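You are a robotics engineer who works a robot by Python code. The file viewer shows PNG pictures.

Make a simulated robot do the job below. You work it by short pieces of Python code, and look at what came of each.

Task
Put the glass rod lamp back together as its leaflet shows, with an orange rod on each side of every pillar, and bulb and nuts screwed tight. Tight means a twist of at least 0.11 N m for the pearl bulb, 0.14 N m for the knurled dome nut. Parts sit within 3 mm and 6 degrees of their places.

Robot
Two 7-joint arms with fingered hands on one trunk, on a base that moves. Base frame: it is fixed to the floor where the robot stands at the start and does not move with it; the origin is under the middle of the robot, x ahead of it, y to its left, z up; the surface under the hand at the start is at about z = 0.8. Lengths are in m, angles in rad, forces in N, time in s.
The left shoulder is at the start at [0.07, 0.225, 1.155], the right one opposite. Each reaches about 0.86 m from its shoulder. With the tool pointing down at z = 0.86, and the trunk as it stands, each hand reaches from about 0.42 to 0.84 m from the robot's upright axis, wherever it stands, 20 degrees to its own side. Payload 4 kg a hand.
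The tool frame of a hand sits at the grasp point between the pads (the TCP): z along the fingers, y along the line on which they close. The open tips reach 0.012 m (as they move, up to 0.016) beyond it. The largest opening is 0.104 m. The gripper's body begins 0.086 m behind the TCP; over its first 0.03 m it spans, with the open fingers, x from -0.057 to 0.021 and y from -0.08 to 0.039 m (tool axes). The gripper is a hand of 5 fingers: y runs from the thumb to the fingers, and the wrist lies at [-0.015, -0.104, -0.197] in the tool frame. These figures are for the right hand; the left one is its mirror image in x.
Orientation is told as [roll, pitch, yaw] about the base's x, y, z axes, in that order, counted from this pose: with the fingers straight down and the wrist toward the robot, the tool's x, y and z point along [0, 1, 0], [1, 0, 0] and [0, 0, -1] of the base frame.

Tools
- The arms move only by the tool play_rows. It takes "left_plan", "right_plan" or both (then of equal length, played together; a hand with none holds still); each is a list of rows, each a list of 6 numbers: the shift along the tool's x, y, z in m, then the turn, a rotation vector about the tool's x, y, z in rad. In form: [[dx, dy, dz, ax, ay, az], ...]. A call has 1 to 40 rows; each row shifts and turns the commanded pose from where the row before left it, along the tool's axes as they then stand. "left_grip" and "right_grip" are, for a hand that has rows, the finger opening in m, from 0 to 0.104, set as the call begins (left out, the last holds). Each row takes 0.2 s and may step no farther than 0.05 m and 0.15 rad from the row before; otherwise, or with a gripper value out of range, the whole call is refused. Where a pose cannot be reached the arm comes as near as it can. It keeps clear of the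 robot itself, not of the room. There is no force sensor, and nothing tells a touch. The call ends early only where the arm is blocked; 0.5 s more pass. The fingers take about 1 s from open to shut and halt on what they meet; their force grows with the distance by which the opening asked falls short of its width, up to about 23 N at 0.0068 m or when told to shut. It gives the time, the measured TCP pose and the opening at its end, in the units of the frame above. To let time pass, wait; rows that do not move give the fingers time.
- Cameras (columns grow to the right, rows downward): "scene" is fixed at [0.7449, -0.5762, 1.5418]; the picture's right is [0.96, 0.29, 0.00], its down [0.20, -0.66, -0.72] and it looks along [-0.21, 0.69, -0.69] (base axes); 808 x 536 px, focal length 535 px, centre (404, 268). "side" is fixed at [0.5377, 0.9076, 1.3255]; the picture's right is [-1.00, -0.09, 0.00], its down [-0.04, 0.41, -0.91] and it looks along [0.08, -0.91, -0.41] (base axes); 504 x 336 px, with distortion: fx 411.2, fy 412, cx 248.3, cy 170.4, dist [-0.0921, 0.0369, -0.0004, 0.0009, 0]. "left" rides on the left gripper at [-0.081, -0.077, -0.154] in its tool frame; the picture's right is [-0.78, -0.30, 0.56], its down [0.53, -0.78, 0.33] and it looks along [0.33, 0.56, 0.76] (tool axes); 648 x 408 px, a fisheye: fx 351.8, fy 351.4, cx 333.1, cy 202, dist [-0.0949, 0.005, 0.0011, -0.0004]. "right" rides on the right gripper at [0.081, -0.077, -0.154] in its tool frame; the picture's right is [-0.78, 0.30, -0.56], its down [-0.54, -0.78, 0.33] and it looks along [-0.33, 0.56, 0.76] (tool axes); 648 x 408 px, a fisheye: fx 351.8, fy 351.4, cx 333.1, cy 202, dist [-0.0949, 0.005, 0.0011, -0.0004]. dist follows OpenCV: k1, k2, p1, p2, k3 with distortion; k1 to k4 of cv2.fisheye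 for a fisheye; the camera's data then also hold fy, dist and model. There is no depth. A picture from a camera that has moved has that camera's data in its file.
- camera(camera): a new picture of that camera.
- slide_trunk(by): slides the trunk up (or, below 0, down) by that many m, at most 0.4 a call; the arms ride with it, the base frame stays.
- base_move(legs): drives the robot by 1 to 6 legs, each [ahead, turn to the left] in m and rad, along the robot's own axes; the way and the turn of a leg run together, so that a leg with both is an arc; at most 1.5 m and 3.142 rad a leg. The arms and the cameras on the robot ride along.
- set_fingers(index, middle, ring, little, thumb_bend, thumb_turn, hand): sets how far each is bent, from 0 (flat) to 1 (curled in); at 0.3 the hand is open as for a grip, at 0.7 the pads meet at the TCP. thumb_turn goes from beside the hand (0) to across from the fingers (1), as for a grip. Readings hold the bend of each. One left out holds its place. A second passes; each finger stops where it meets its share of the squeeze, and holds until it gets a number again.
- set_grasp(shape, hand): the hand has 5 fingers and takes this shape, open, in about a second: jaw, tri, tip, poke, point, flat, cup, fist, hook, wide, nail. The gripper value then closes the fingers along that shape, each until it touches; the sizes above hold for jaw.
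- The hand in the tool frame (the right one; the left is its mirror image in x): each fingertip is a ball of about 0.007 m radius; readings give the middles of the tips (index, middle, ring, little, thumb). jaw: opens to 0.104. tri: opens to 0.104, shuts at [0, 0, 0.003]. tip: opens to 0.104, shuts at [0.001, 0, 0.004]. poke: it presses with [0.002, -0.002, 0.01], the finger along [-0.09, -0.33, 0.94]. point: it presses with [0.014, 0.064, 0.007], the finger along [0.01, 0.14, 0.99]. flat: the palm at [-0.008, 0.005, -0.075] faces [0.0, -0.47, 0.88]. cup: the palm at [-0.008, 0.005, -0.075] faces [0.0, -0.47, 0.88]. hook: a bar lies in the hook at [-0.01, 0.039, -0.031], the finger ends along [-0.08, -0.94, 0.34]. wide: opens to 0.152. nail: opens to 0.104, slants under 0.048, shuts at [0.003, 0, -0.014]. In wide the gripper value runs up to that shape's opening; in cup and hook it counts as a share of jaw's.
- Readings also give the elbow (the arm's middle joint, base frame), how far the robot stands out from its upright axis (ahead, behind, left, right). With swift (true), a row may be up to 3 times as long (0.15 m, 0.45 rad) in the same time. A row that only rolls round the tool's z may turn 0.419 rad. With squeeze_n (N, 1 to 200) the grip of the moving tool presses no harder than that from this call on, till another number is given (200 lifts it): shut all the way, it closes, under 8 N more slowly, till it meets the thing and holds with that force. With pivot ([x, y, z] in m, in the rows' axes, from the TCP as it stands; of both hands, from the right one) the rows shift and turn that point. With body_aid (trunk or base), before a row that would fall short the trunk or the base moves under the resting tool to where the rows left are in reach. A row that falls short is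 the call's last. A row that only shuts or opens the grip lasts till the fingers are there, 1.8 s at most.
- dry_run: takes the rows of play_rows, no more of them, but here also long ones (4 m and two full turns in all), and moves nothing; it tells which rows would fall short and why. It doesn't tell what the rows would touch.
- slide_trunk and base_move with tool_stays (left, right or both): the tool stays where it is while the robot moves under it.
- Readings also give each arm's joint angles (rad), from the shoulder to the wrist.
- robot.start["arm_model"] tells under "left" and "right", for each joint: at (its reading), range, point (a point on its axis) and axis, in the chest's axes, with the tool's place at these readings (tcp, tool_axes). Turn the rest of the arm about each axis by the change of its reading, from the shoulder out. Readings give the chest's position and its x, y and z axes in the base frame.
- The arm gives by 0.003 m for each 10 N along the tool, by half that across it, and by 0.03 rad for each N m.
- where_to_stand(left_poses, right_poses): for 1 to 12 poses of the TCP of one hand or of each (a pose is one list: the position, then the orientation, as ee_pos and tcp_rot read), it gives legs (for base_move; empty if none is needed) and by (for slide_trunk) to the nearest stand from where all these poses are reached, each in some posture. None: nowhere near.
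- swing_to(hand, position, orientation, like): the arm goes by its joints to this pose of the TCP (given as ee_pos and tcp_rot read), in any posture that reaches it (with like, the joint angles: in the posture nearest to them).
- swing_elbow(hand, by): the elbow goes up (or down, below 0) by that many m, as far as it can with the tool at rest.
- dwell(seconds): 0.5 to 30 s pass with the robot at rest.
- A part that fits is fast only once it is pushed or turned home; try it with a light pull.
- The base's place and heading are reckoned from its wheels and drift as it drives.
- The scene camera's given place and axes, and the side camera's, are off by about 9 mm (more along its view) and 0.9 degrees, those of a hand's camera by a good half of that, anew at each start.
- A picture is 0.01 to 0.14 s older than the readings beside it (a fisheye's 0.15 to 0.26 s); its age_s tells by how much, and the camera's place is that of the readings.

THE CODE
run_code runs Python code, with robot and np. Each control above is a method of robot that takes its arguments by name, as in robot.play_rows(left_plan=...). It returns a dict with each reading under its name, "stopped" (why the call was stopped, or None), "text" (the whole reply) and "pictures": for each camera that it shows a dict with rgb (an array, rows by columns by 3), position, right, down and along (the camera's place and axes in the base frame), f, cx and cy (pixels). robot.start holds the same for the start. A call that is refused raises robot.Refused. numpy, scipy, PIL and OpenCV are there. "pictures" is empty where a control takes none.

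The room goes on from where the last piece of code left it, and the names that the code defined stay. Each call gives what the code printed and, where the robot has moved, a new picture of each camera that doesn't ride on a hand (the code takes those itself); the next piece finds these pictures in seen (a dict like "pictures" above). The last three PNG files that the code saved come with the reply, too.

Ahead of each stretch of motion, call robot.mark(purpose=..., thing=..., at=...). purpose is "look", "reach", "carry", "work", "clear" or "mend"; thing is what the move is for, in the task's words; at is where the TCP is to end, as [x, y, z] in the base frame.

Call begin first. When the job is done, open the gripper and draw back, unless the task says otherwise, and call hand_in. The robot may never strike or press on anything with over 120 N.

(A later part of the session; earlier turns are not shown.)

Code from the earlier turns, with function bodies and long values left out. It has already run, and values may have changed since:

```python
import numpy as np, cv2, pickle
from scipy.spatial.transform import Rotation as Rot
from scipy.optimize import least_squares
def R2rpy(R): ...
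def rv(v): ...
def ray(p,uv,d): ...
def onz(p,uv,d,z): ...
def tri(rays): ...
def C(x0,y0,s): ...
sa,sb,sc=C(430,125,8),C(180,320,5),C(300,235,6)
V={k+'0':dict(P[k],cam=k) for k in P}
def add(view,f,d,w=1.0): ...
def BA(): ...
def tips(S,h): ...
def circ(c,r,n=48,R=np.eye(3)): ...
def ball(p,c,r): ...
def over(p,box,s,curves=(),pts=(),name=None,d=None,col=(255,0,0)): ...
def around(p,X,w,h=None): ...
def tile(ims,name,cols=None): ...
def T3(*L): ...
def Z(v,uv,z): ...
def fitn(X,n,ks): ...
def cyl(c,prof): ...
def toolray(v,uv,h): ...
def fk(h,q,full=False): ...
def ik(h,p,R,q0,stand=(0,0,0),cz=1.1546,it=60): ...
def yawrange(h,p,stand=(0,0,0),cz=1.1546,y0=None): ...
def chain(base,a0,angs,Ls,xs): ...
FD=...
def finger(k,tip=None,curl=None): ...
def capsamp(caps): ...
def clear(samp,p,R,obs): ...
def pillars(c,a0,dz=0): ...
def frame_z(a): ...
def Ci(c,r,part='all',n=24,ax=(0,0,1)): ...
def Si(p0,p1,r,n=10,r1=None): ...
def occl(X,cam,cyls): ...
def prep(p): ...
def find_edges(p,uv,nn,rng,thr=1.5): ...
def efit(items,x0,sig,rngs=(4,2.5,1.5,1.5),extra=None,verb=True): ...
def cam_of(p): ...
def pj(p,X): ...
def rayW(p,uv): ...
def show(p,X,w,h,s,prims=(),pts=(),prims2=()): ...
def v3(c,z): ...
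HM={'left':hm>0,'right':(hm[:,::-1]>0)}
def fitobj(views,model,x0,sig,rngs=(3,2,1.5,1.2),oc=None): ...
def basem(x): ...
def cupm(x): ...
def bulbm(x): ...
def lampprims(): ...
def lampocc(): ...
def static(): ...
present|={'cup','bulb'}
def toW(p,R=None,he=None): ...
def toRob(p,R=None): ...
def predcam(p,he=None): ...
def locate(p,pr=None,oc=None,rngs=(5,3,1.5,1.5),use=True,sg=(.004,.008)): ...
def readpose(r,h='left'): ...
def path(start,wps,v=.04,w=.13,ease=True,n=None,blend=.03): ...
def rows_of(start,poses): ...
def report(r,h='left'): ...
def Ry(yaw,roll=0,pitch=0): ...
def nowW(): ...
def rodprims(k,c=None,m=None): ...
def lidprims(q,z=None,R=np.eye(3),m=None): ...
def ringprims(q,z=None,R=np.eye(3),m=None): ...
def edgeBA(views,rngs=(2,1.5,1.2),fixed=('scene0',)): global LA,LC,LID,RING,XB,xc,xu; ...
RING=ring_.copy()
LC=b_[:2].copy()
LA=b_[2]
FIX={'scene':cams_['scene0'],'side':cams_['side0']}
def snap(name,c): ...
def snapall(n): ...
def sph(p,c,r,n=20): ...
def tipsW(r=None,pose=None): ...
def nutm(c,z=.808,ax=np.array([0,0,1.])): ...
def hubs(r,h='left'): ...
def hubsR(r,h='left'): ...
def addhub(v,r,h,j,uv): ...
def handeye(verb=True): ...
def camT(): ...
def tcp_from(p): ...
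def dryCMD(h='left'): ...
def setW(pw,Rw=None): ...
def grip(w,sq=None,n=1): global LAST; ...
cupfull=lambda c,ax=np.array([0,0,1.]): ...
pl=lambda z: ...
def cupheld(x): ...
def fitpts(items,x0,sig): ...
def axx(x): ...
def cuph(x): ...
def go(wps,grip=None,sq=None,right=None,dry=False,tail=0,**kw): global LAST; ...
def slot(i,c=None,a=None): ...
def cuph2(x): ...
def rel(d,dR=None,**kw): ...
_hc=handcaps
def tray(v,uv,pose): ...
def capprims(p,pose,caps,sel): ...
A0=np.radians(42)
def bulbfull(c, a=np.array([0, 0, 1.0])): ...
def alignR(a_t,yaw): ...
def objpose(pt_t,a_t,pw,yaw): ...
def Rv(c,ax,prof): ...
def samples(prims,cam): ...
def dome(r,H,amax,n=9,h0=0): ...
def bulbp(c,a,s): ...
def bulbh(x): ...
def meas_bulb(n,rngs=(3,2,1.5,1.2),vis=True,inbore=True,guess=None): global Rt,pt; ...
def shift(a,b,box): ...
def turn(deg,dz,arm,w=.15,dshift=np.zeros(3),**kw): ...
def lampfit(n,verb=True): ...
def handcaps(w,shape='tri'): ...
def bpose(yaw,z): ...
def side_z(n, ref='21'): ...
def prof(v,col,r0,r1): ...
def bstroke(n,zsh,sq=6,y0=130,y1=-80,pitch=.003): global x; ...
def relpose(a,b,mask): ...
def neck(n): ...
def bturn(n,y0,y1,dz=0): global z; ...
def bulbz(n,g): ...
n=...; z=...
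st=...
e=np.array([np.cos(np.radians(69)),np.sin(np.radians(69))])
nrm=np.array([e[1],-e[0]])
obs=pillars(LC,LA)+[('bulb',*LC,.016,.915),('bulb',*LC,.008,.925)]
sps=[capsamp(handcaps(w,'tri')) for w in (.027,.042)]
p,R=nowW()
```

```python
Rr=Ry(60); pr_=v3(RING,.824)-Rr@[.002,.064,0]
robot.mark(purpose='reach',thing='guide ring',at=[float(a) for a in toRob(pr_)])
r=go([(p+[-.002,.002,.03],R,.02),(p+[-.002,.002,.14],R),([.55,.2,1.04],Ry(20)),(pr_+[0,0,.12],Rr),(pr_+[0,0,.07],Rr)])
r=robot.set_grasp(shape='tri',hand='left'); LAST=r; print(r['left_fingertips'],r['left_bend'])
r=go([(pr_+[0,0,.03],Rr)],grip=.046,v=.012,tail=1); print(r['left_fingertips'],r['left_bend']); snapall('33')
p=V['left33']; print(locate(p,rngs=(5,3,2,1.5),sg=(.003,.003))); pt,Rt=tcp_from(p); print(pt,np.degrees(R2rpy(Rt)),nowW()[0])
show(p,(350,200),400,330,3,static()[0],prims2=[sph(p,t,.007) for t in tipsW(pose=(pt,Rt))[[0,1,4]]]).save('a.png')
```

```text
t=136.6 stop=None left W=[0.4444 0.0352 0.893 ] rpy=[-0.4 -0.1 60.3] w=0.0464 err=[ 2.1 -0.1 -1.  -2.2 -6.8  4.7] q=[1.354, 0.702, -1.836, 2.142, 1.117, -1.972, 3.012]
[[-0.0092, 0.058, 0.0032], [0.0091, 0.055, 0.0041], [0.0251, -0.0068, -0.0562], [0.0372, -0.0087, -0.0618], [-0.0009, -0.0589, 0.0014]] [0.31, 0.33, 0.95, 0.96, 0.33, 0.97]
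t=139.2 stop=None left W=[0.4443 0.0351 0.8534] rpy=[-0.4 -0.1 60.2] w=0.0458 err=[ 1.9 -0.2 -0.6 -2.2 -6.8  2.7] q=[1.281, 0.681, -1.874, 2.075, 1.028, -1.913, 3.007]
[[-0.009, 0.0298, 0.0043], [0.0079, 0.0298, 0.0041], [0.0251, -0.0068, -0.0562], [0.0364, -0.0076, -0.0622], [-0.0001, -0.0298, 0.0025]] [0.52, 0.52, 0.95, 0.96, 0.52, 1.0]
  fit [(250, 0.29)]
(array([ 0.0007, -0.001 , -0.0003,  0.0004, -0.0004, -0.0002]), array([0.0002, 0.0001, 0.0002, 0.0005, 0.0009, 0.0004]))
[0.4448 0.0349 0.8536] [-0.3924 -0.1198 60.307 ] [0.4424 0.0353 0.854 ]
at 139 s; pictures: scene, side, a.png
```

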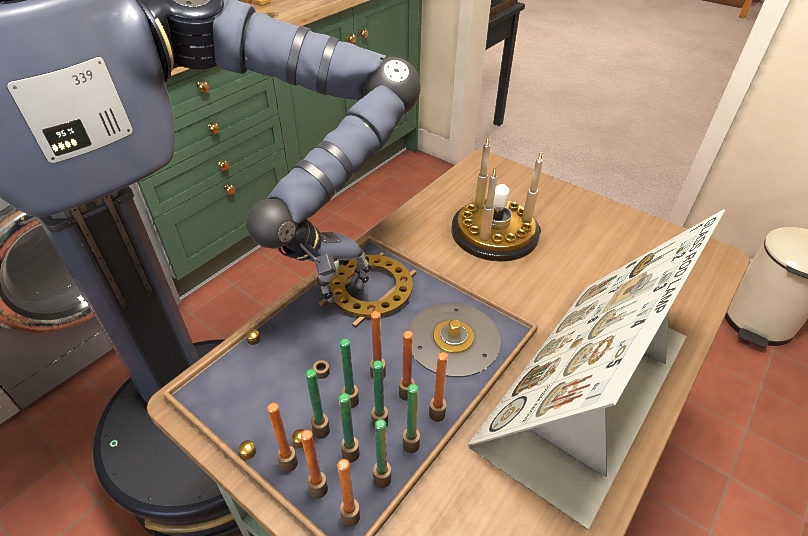

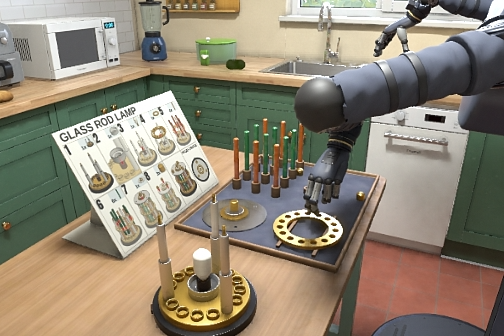

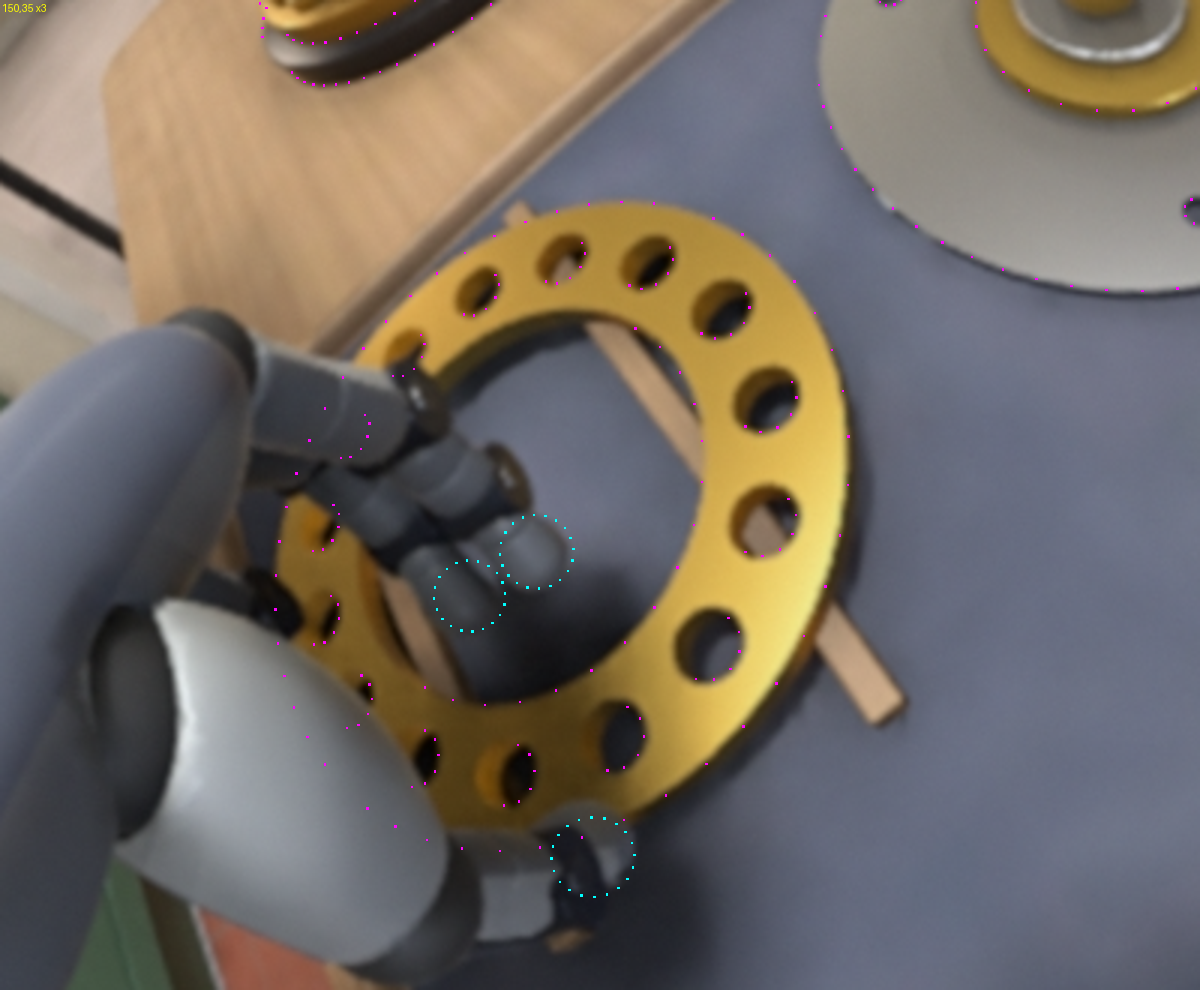

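```python
handeye(False); pt,Rt=tcp_from(V['left33']); setW(pt)
pr_=v3(RING,.8243)-Rr@[0,.0645,0]
r=go([(pr_+[0,0,.015],Rr),(pr_,Rr)],v=.012,tail=1); snapall('34')
p=V['left34']; locate(p,rngs=(4,2,1.5),sg=(.003,.003)); pt,Rt=tcp_from(p); print(pt,(v3(RING,.8208)-pt)@Rt)
r=grip(0,200,n=1); present.discard('ring')
robot.mark(purpose='carry',thing='guide ring',at=[float(a) for a in toRob(v3(LC,.919)-Ry(26)@[0,.064,0])])
r=go([(pr_+[0,0,.035],Rr)],v=.009,tail=1); snapall('35')
tile([show(V[v],(340,200),260,300,2.5) for v in ['left34','left35']],'a.png')
tile([show(V[v],v3(RING,.85),110,90,6) for v in ['scene35','side35']],'b.png')
```

```text
reset by [ 2.4  0.  -0.4]
t=140.3 stop=None left W=[0.4395 0.0361 0.8241] rpy=[-0.4 -0.1 60.2] w=0.0457 err=[-0.9  0.3 -0.2 -2.  -7.1  2.7] q=[1.222, 0.656, -1.901, 2.025, 0.97, -1.874, 3.019]
  fit [(195, 0.38)]
[0.4396 0.0345 0.8259] [-0.0003  0.066   0.0052]
t=142.0 stop=None left W=[0.4397 0.0359 0.8246] rpy=[-0.4 -0.1 60.2] w=0.0236 err=[-0.7  0.1  0.3 -2.  -7.1  2.7] q=[1.222, 0.656, -1.901, 2.026, 0.97, -1.874, 3.019]
  tips [[-0.0092, 0.0175, 0.0042], [0.0086, 0.0184, 0.003], [0.0245, -0.0068, -0.0603], [0.0361, -0.0073, -0.0675], [0.0002, -0.0195, 0.0034]] [0.61, 0.61, 0.98, 1.0, 0.6, 1.0]
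t=143.4 stop=None left W=[0.4403 0.0359 0.8596] rpy=[-0.1 -0.1 60. ] w=0.0229 err=[-0.1  0.1  0.3  1.  -1.9  0.7] q=[1.271, 0.688, -1.85, 2.096, 1.035, -1.941, 3.009]
at 143 s; pictures: scene, side, a.png, b.png
```

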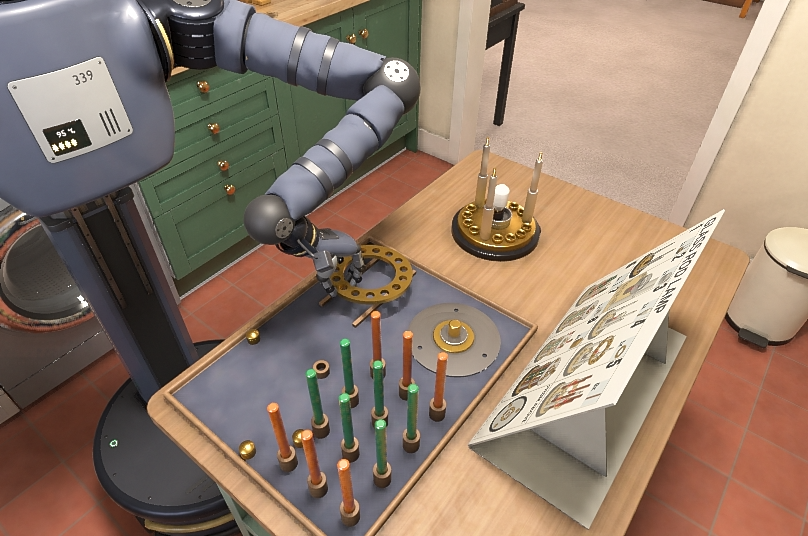

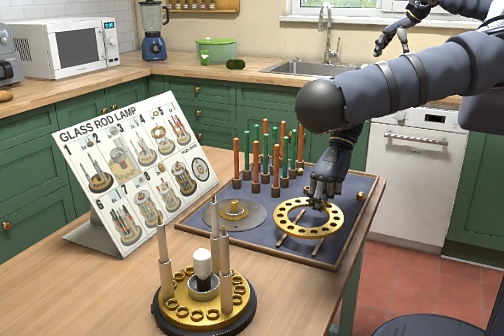

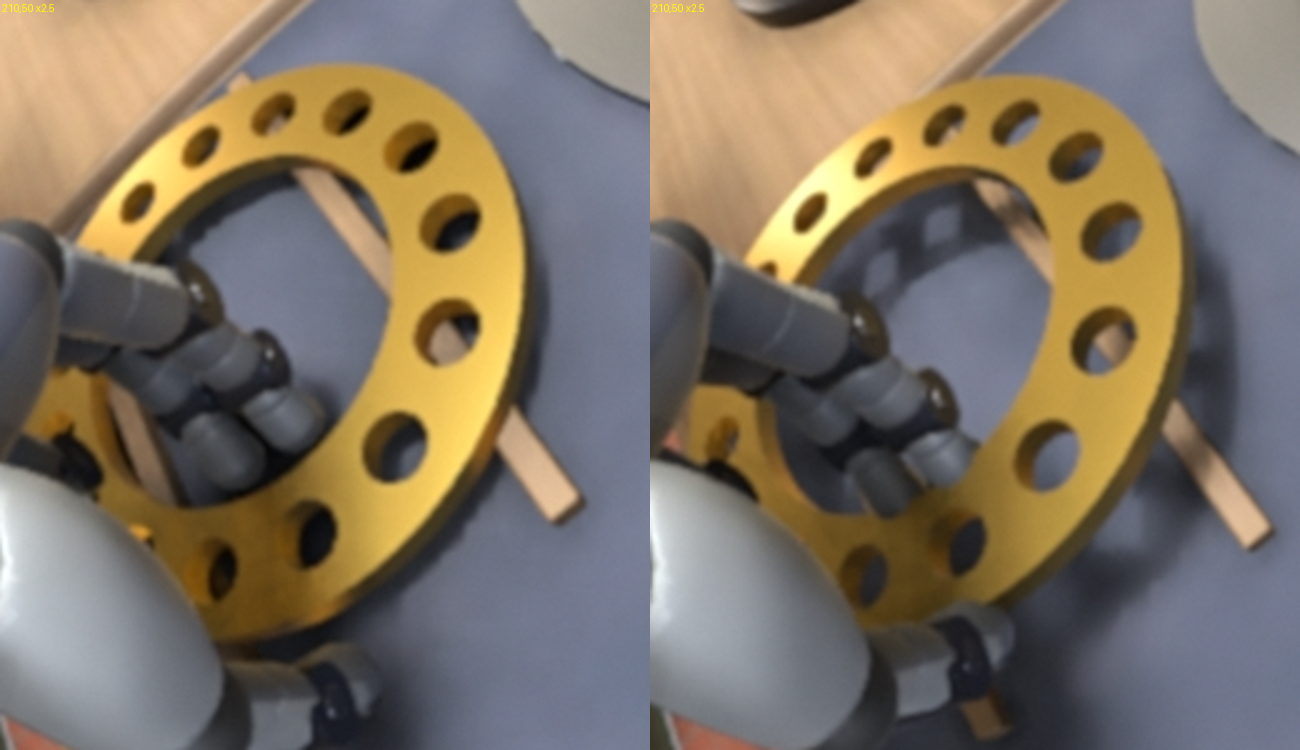

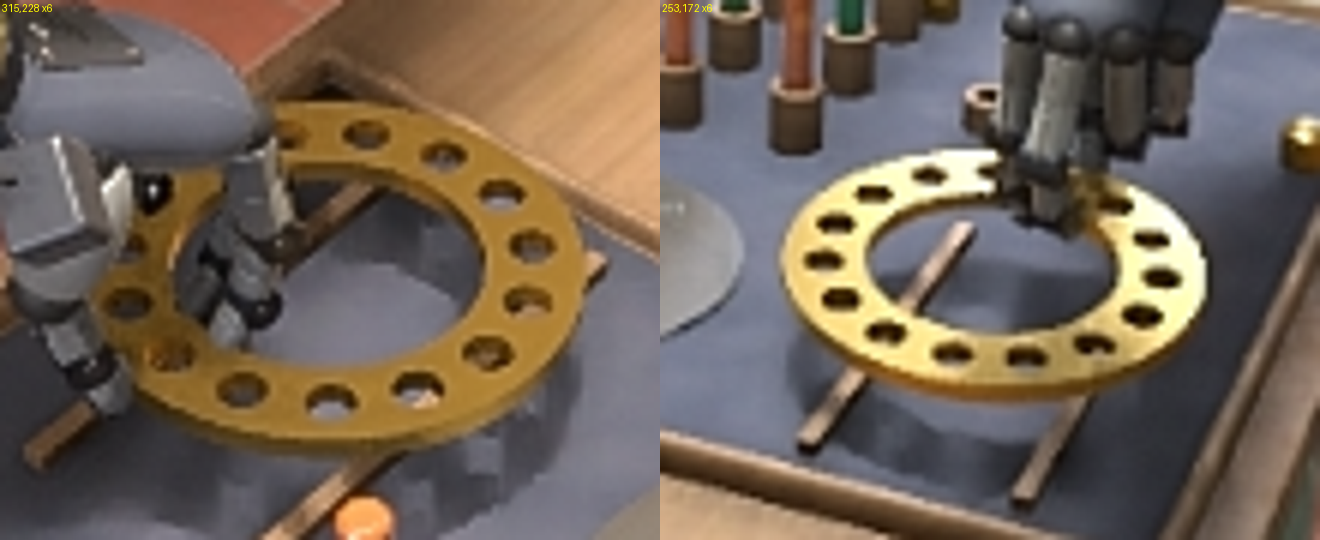

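```python
def ringm(x,r_h=.0073):
    R=rv(x[3:6]); c=x[:3]; ax=R[:,2]; a0=RING[2]
    return [Ci(c,.0803,'far',24,ax),Ci(c,.0803,'near',24,ax),Ci(c,.0482,'all',32,ax)]+[Ci(c+R@[.064*np.cos(a0+k*2*np.pi/15),.064*np.sin(a0+k*2*np.pi/15),0],r_h,'all',10,ax) for k in range(15)]
def holeX(x,i): a=RING[2]-i*2*np.pi/15; return x[:3]+rv(x[3:6])@[.064*np.cos(a),.064*np.sin(a),0]
p=V['left35']; mr=HM['left'].astype(np.uint8).copy(); cv2.ellipse(mr,(330,190),(125,140),0,0,360,1,-1); p['mask']=mr>0
locate(p,rngs=(4,2,1.5),sg=(.002,.002),use=False); pt,Rt=tcp_from(p); print(pt,np.degrees(R2rpy(Rt)))
f=C(210,50,2.5); U=np.array([f(a-650,b) for a,b in [(810,212),(874,158),(944,126),(1016,122),(1077,156),(1111,231),(1103,341),(1047,455),(960,543),(864,578)]])
s=least_squares(lambda x:(pj(p,np.array([holeX(x,i) for i in range(-2,8)]))-U).ravel(),[*RING[:2],.86,0,0,0],x_scale=1e-3); print(s.x,np.abs(s.fun).max())
mh=np.zeros((408,648),np.uint8); cv2.fillPoly(mh,[np.array([[0,250],[80,235],[130,175],[205,135],[240,138],[300,160],[345,215],[345,250],[290,262],[300,295],[360,290],[365,335],[265,372],[190,335],[140,408],[0,408]])],1); MT=mh>0
V['tmp']=dict(p,mask=MT)
x,sd=fitobj(['tmp','side35','scene35'],ringm,s.x,[.002]*3+[.02]*3,rngs=(2.5,1.5,1.2)); print(x,sd,np.degrees(x[3:]))
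RT=((x[:3]-pt)@Rt,Rt.T@rv(x[3:6])); print('in tool',RT[0],RT[1][:,2])
tile([show(V['tmp'],(330,190),240,280,2.5,ringm(x)),show(V['scene35'],x[:3],100,100,6,ringm(x)),show(V['side35'],x[:3],86,86,7,ringm(x))],'a.png')
```

```text
fit [(159, 0.2)]
[0.4395 0.0357 0.8573] [-0.0067  0.0352 60.2383]
[ 0.4729  0.0898  0.8529 -0.0663  0.0155 -0.021 ] 0.6967308538241355
  fit [(121, 0.26), (221, 0.19), (138, 0.5)]
[ 0.4725  0.0892  0.8543 -0.0716  0.0264 -0.021 ] [0.0001 0.0001 0.0001 0.0011 0.0015 0.0011] [-4.1005  1.511  -1.2014]
in tool [-0.002   0.0628  0.003 ] [ 0.0117  0.0747 -0.9971]
at 143 s; pictures: a.png
```

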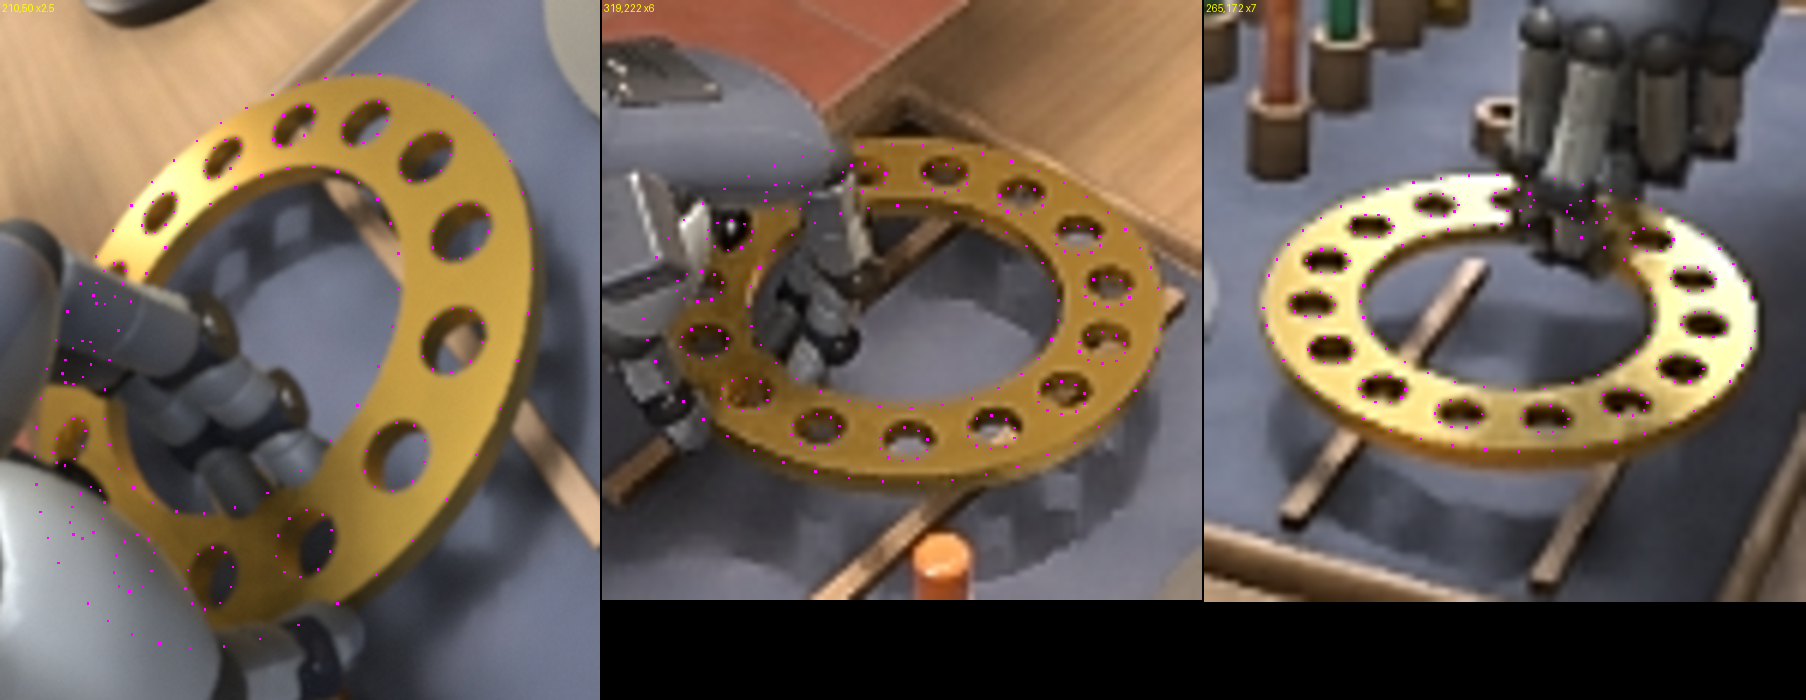

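```python
def holdpose(T,c,Ro): R=Ro@T[1].T; return np.array(c)-R@T[0],R
RYAW=(LA-RING[2]+np.pi/15)%(2*np.pi/15)-np.pi/15-2*np.pi/15; print(np.degrees(RYAW))
setW((pt+toW(readpose(LAST)[0]))/2)
Rz=lambda a:rv([0,0,a])
wp=[(*holdpose(RT,v3(RING,.93),Rz(-.1)),.025),holdpose(RT,[.55,.19,1.035],Rz(RYAW*.7)),holdpose(RT,v3(LC,1.04),Rz(RYAW)),(*holdpose(RT,v3(LC,1.015),Rz(RYAW)),.015)]
r=go(wp,v=.032,tail=1); snapall('36')
def meas_ring(n,rngs=(4,2.5,1.5,1.2),vis=True):
    global pt,Rt,RT
    p=V['left'+n]; a,b=tcp_from(p); x0=np.r_[a+b@RT[0],Rot.from_matrix(b@RT[1]).as_rotvec()]
    mk=np.zeros((408,648),np.uint8); o=pj(p,circ(x0[:3],.084,48,rv(x0[3:]))); i=pj(p,circ(x0[:3]-[0,0,.003],.044,48,rv(x0[3:])))
    cv2.fillPoly(mk,[o.astype(np.int32)],1); cv2.fillPoly(mk,[i.astype(np.int32)],0); mk=cv2.dilate(mk,np.ones((9,9))); p['mask']=(mk>0)|MT
    locate(p,rngs=(5,3,2,1.5),sg=(.002,.002),use=False); pt,Rt=tcp_from(p); V['tmp']=dict(p,mask=MT)
    x0=np.r_[pt+Rt@RT[0],Rot.from_matrix(Rt@RT[1]).as_rotvec()]
    x,sd=fitobj(['tmp','side'+n,'scene'+n],ringm,x0,[.002]*3+[.02]*3,rngs=rngs,oc=lampocc())
    RT=((x[:3]-pt)@Rt,Rt.T@rv(x[3:6])); R=rv(x[3:]); yaw=np.arctan2(R[1,0],R[0,0])
    print('TCP',pt,'in tool',RT[0],RT[1][:,2],'\nring-lamp',np.round(1000*(x[:2]-LC),1),'z',round(x[2],4),'tilt',np.round(np.degrees(R[:2,2]),1),'yaw err',round(np.degrees(yaw-RYAW),2))
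    if vis: tile([show(V['tmp'],(350,210),300,320,2.2,ringm(x),prims2=lampprims()),show(V['scene'+n],x[:3],100,100,6,ringm(x)),show(V['side'+n],x[:3],130,130,4.6,ringm(x))],'a.png')
    return x
x=meas_ring('36')
```

```text
-33.58497582767215
  reset by [-0.5 -0.  -0.9]
t=147.4 stop=None left W=[0.6105 0.3143 1.0141] rpy=[ 0.8 -4.5 27.9] w=0.0225 err=[-3.  -0.8  0.8  3.3 -1.9  1.3] q=[1.888, 1.745, -1.943, 2.094, 0.782, -1.389, 1.379]
  fit [(136, 0.24)]
  fit [(73, 0.48), (222, 0.15), (219, 0.14)]
TCP [0.6111 0.3152 1.0134] in tool [-0.0016  0.0625  0.0028] [ 0.0037  0.0672 -0.9977] 
ring-lamp [-3.   0.6] z 1.0155 tilt [-0.3 -0.8] yaw err 1.34
at 147 s; pictures: scene, side, a.png
```

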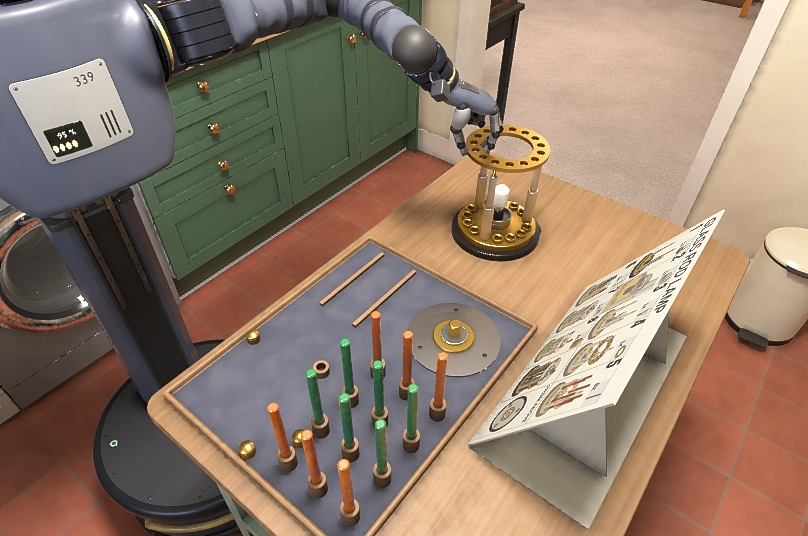

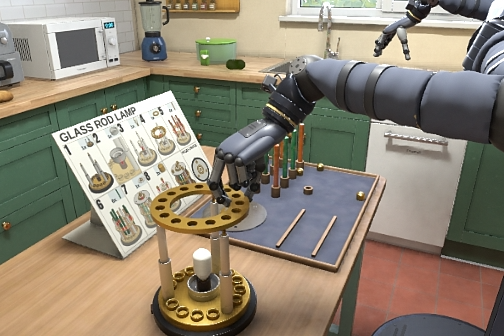

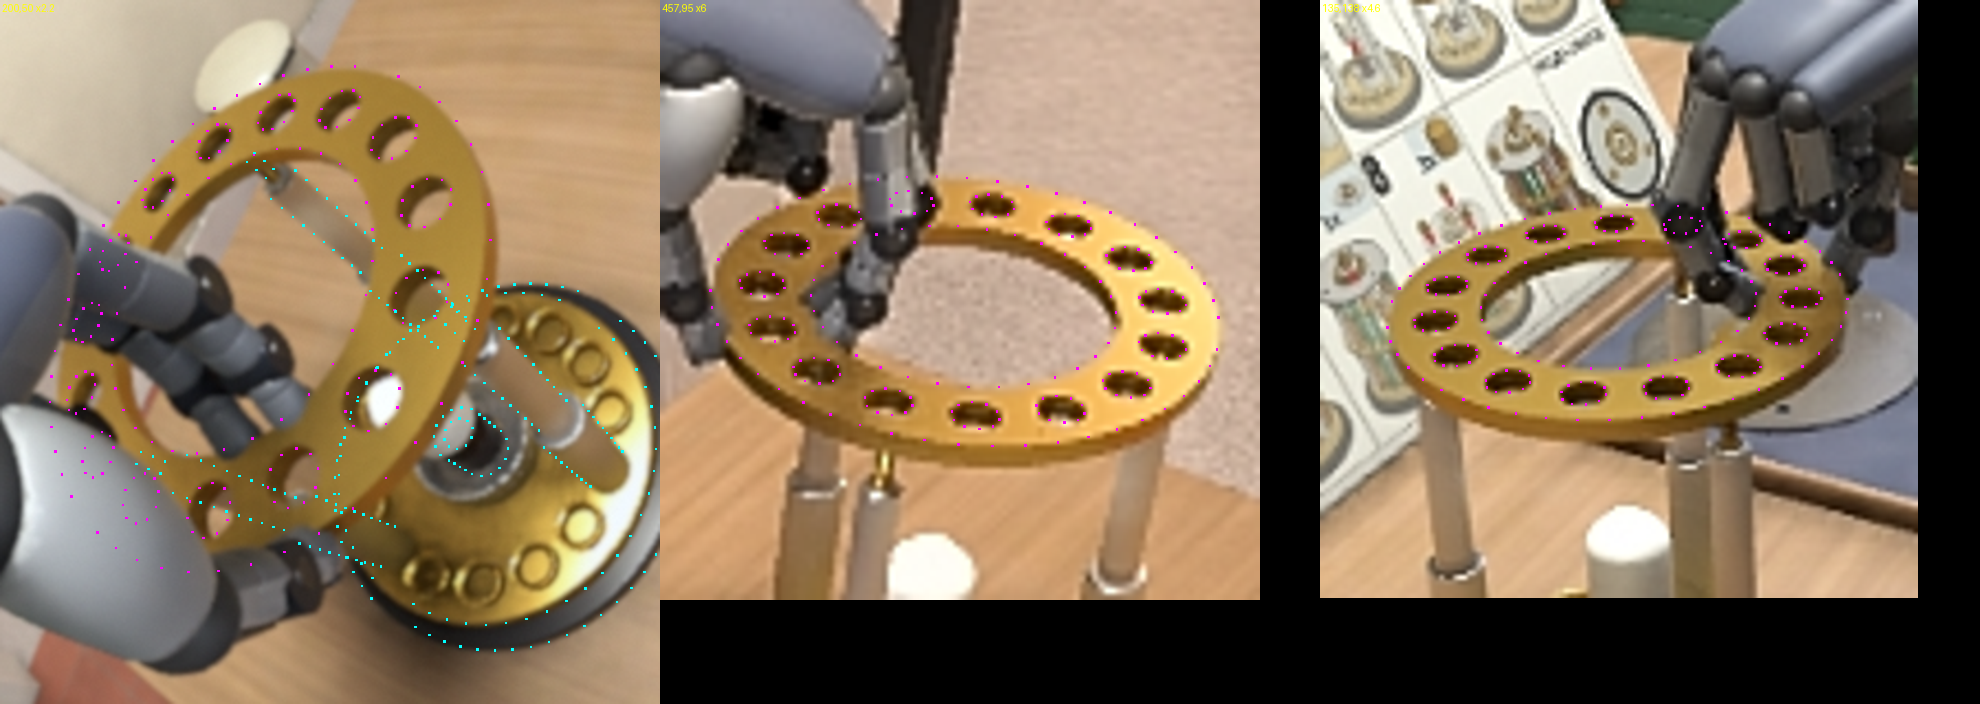

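```python
x,sd=fitobj(['side36','scene36'],ringm,x,[.002]*3+[.02]*3,rngs=(1.5,1.2),oc=lampocc()); print(x[:3]-v3(LC,0),np.degrees(x[3:]),sd)
def corr(x,c,Ro):
    """command pose that takes an object now at x (pos, rotvec) to (c,Ro)"""
    p,R=nowW(); dR=Ro@rv(x[3:6]).T; return np.array(c)+dR@(p-x[:3]),dR@R
r=go([corr(x,v3(LC,1.010),Rz(RYAW)),corr(x,v3(LC,.994),Rz(RYAW))],v=.006,tail=1); snapall('37')
x0=np.r_[LC,.994,0,0,RYAW]
x,sd=fitobj(['side37','scene37'],ringm,x0,[.002]*3+[.02]*3,rngs=(2.5,1.5,1.2),oc=lampocc()); print(x[:3]-v3(LC,0),np.degrees(x[3:]-[0,0,RYAW]))
p=V['left37']
tile([show(p,(350,210),300,320,2.5,ringm(x),prims2=lampprims()),show(V['scene37'],x[:3],100,100,8,ringm(x))],'a.png')
```

```text
fit [(222, 0.15), (220, 0.14)]
[-0.003   0.0006  1.0155] [  0.889   -0.0911 -32.3039] [0.0001 0.0001 0.0001 0.0012 0.0012 0.0015]
t=148.6 stop=None left W=[0.6132 0.3158 0.9954] rpy=[-0.  -3.7 26.9] w=0.0225 err=[-2.6  0.2  2.9 -1.3 -1.7  4.7] q=[1.857, 1.747, -1.974, 2.068, 0.77, -1.309, 1.388]
  fit [(207, 0.12), (214, 0.15)]
[ 0.0007 -0.0001  0.995 ] [-0.1413 -0.1284 -0.0777]
at 149 s; pictures: scene, side, a.png
```

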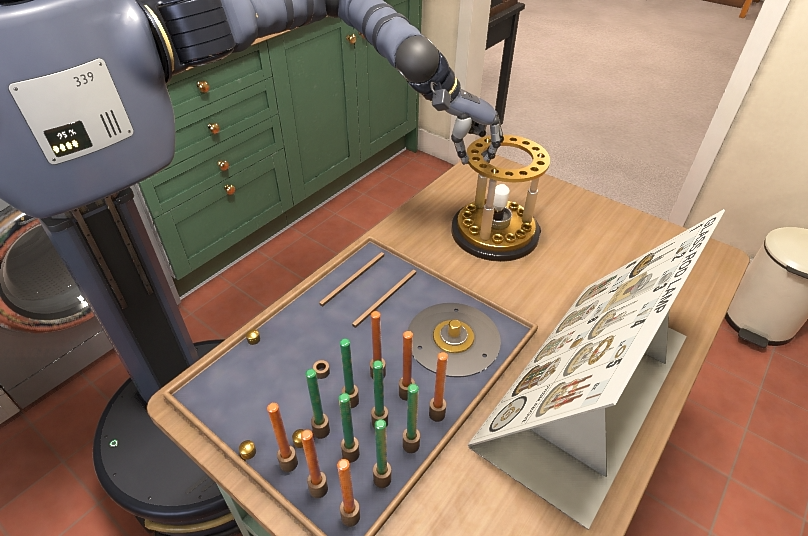

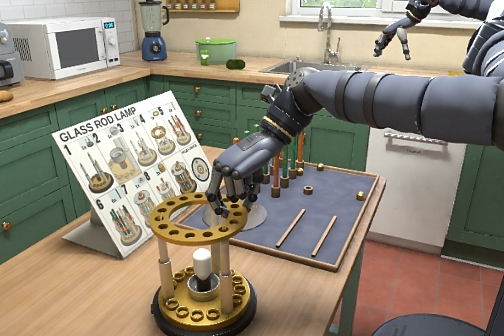

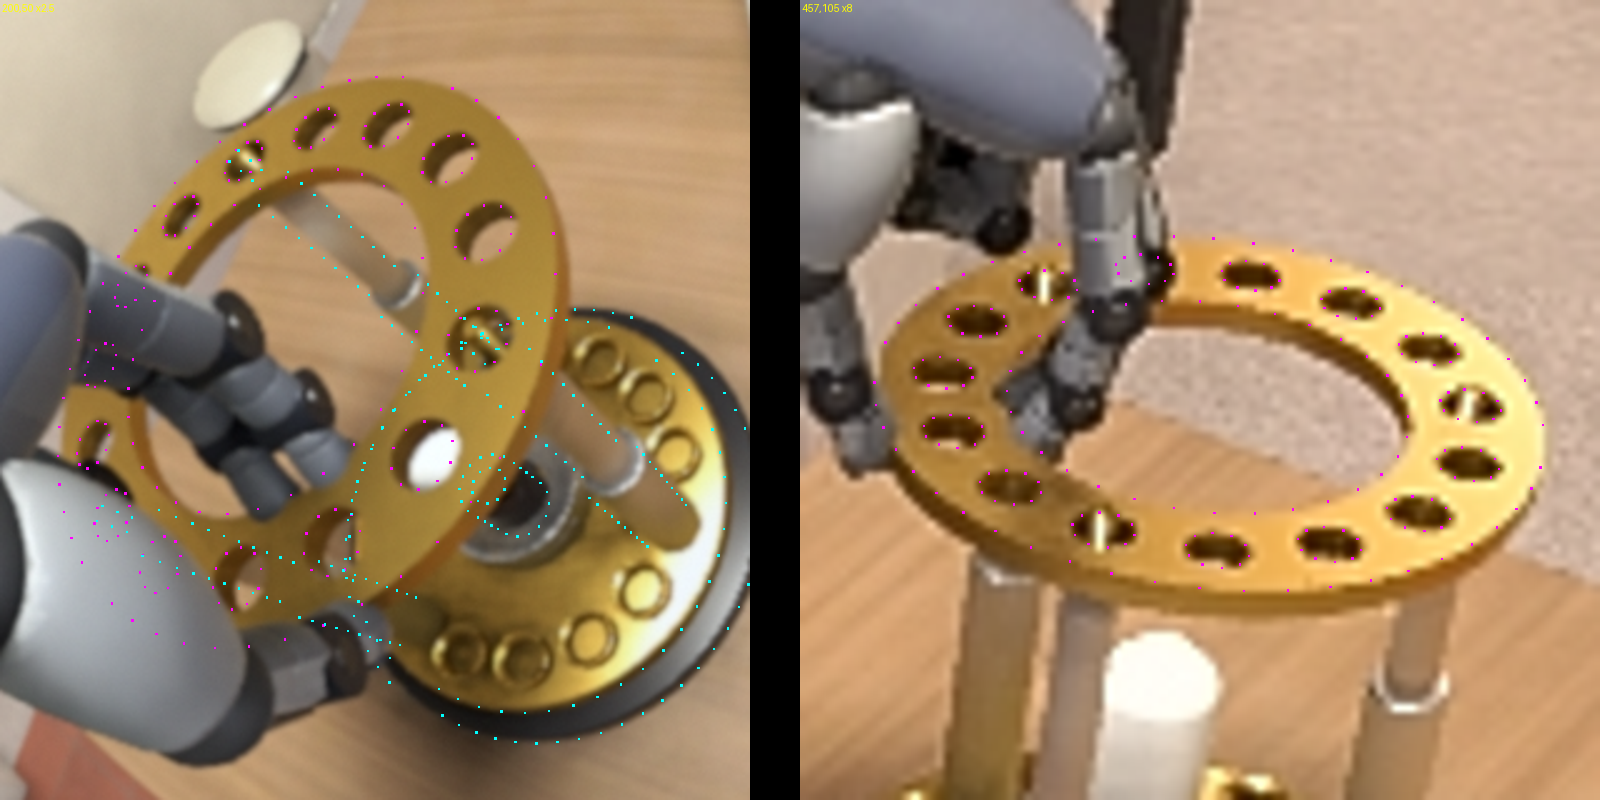

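```python
def ringat(n,z):
    x,sd=fitobj(['side'+n,'scene'+n],ringm,np.r_[LC,z,0,0,RYAW],[.002]*3+[.02]*3,rngs=(3,2,1.5,1.2),oc=lampocc()); print(x[:3]-v3(LC,0),np.degrees(x[3:]-[0,0,RYAW])); return x
r=go([corr(x,v3(LC+[.0002,0],.992),Rz(RYAW)),corr(x,v3(LC+[.0002,0],.972),Rz(RYAW))],v=.005,tail=1); snapall('38'); x=ringat('38',.972)
if abs(x[2]-.972)<.002 and np.abs(x[3:5]).max()<.02:
    p,R=nowW(); r=go([(p+[0,0,.921-x[2]],R)],v=.01,tail=1); snapall('39'); x=ringat('39',.921)
    tile([show(V[v],v3(LC,.93),120,120,6,ringm(x)) for v in ['scene39','side39']],'a.png')
```

```text
t=150.2 stop=None left W=[0.6136 0.3162 0.9705] rpy=[-0.  -3.7 26.9] w=0.0225 err=[-1.7  0.6  1.  -4.3 -3.2  3.4] q=[1.813, 1.733, -2.018, 2.054, 0.723, -1.251, 1.45]
  fit [(200, 0.19), (201, 0.14)]
[ 0.0004 -0.      0.9707] [-0.2001 -0.0181 -0.008 ]
t=151.9 stop=None left W=[0.6154 0.3176 0.9202] rpy=[-0.  -3.7 26.9] w=0.0225 err=[ 0.1  2.   0.4 -3.9 -4.   3.3] q=[1.723, 1.677, -2.107, 2.002, 0.621, -1.133, 1.592]
  fit [(185, 0.16), (199, 0.15)]
[0.0014 0.0001 0.9214] [ 0.1886 -0.3979 -0.203 ]
at 152 s; pictures: scene, side, a.png
```

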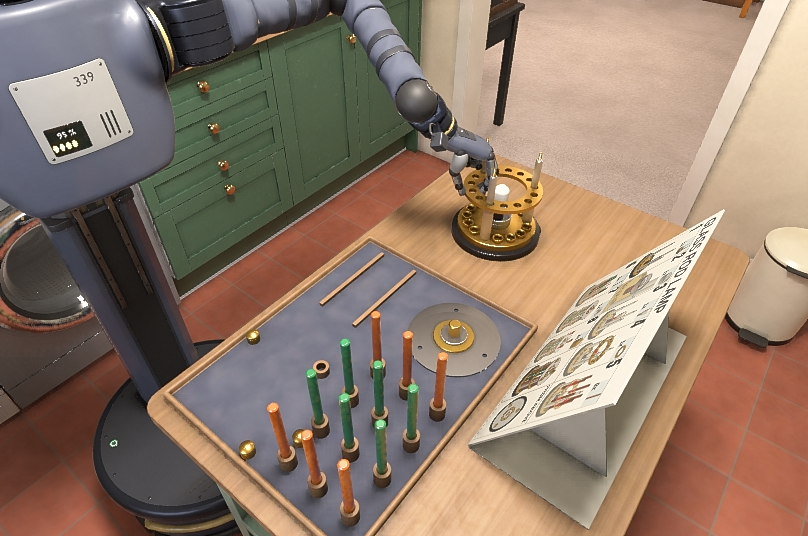

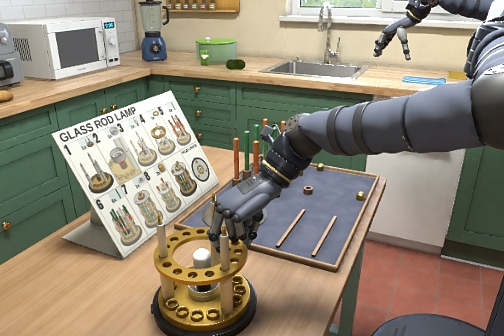

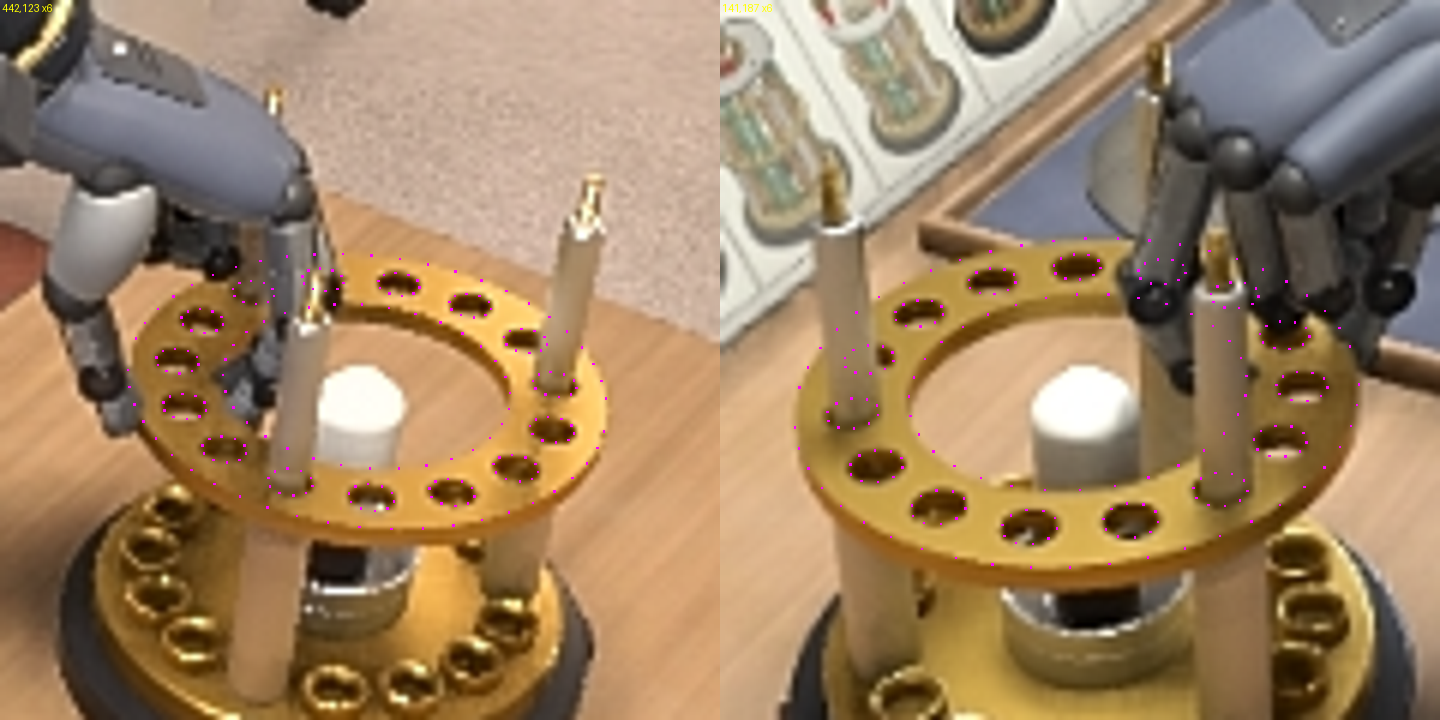

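```python
p,R=nowW(); r=go([(p+[-.0008,0,-.0022],R)],v=.002)
robot.mark(purpose='clear',thing='guide ring',at=[float(a) for a in toRob(p+[0,0,.11])])
grip(.040,n=2); snapall('40'); xr=ringat('40',.9195)
def handcaps(w,shape='tri'):
    ty=w/2+.007; s=(ty-.008)/.052; caps=[]
    def fg(k,xs,tip=None,curl=None):
        b,Ls,_=FD[k]
        if tip is None: return chain(b,A0,[curl*1.06,curl*1.36,curl*1.42],Ls,xs)
        t=least_squares(lambda t:chain(b,A0,[t[0],t[1],1.045*t[1]],Ls,xs)[-1][1:]-tip,[.5,.5]).x; return chain(b,A0,[t[0],t[1],1.045*t[1]],Ls,xs)
    F={'i':fg('i',(-.0095,-.009,-.009) if shape=='tri' else (-.006,-.003,0),(ty,.004)),'m':fg('m',(.011,.010,.009),(ty,.004)) if shape=='tri' else fg('m',(.011,.01,.009),curl=1),'r':fg('r',(.030,.027,.025),curl=.98),'l':fg('l',(.044,.040,.037),curl=1.05)}
    for k,c in F.items(): caps+=[(k+'1',c[0],c[1],.009),(k+'2',c[1],c[2],.0085),(k+'3',c[2],c[3],.007)]
    tb=np.array([-.012,-.034,-.099]); m_=np.array([-.006,-.050*s-.038*(1-s),-.052]); ip=np.array([-.001,-.059*s-.022*(1-s),-.021+.005*(1-s)])
    caps+=[('t0',tb,tb+(m_-tb)*.6,.0145),('t1',tb+(m_-tb)*.6,m_,.0115),('t2',m_,ip,.0095),('t3',ip,np.array([0,-ty-.001,.002]),.008),('heel',np.array([.012,-.03,-.116]),np.array([.012,-.075,-.136]),.02)]
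    return caps+[c for c in _hc(w,shape) if c[0] in('palm','hyp','flange','cam')]
caps=handcaps(.023); print([(c[0],np.round(c[2],3)) for c in caps[:12]])
ims=[]
for v,n in [('side36','36'),('scene36','36'),('side35','35')]:
    ps=tcp_from(V['left'+n]); ims.append(show(V[v],ps[0]+[0,0,.03],66,66,9,capprims(V[v],ps,caps,['r2','l2','m2','i2'])))
tile(ims,'a.png')
```

```text
t=152.4 stop=None left W=[0.6149 0.3172 0.9198] rpy=[-0.  -3.9 26.9] w=0.0225 err=[ 0.4  1.6  2.2 -2.1 -7.6  4.3] q=[1.719, 1.677, -2.108, 2.004, 0.616, -1.131, 1.597]
t=154.1 stop=None left W=[0.6137 0.3175 0.919 ] rpy=[ 0.  -3.9 26.9] w=0.0407 err=[-0.8  1.9  1.4 -1.2 -7.2  4.4] q=[1.717, 1.676, -2.112, 2.002, 0.613, -1.129, 1.604]
  tips [[-0.0088, 0.0268, 0.004], [0.0086, 0.0274, 0.0037], [0.0251, -0.0073, -0.0565], [0.0362, -0.0076, -0.0626], [0.0006, -0.0289, 0.0035]] [0.54, 0.55, 0.96, 0.96, 0.54, 1.0]
  fit [(183, 0.18), (200, 0.17)]
[ 0.0008 -0.0001  0.9212] [ 0.0887 -0.1978  0.0624]
[('i1', array([-0.01 ,  0.03 , -0.036])), ('i2', array([-0.009,  0.025, -0.011])), ('i3', array([-0.009,  0.019,  0.004])), ('m1', array([ 0.011,  0.042, -0.036])), ('m2', array([ 0.01 ,  0.032, -0.006])), ('m3', array([0.009, 0.019, 0.004])), ('r1', array([ 0.03 ,  0.017, -0.035])), ('r2', array([ 0.027, -0.014, -0.034])), ('r3', array([ 0.025, -0.017, -0.05 ])), ('l1', array([ 0.044,  0.006, -0.041])), ('l2', array([ 0.04 , -0.015, -0.044])), ('l3', array([ 0.037, -0.015, -0.061]))]
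at 154 s; pictures: scene, side, a.png
```

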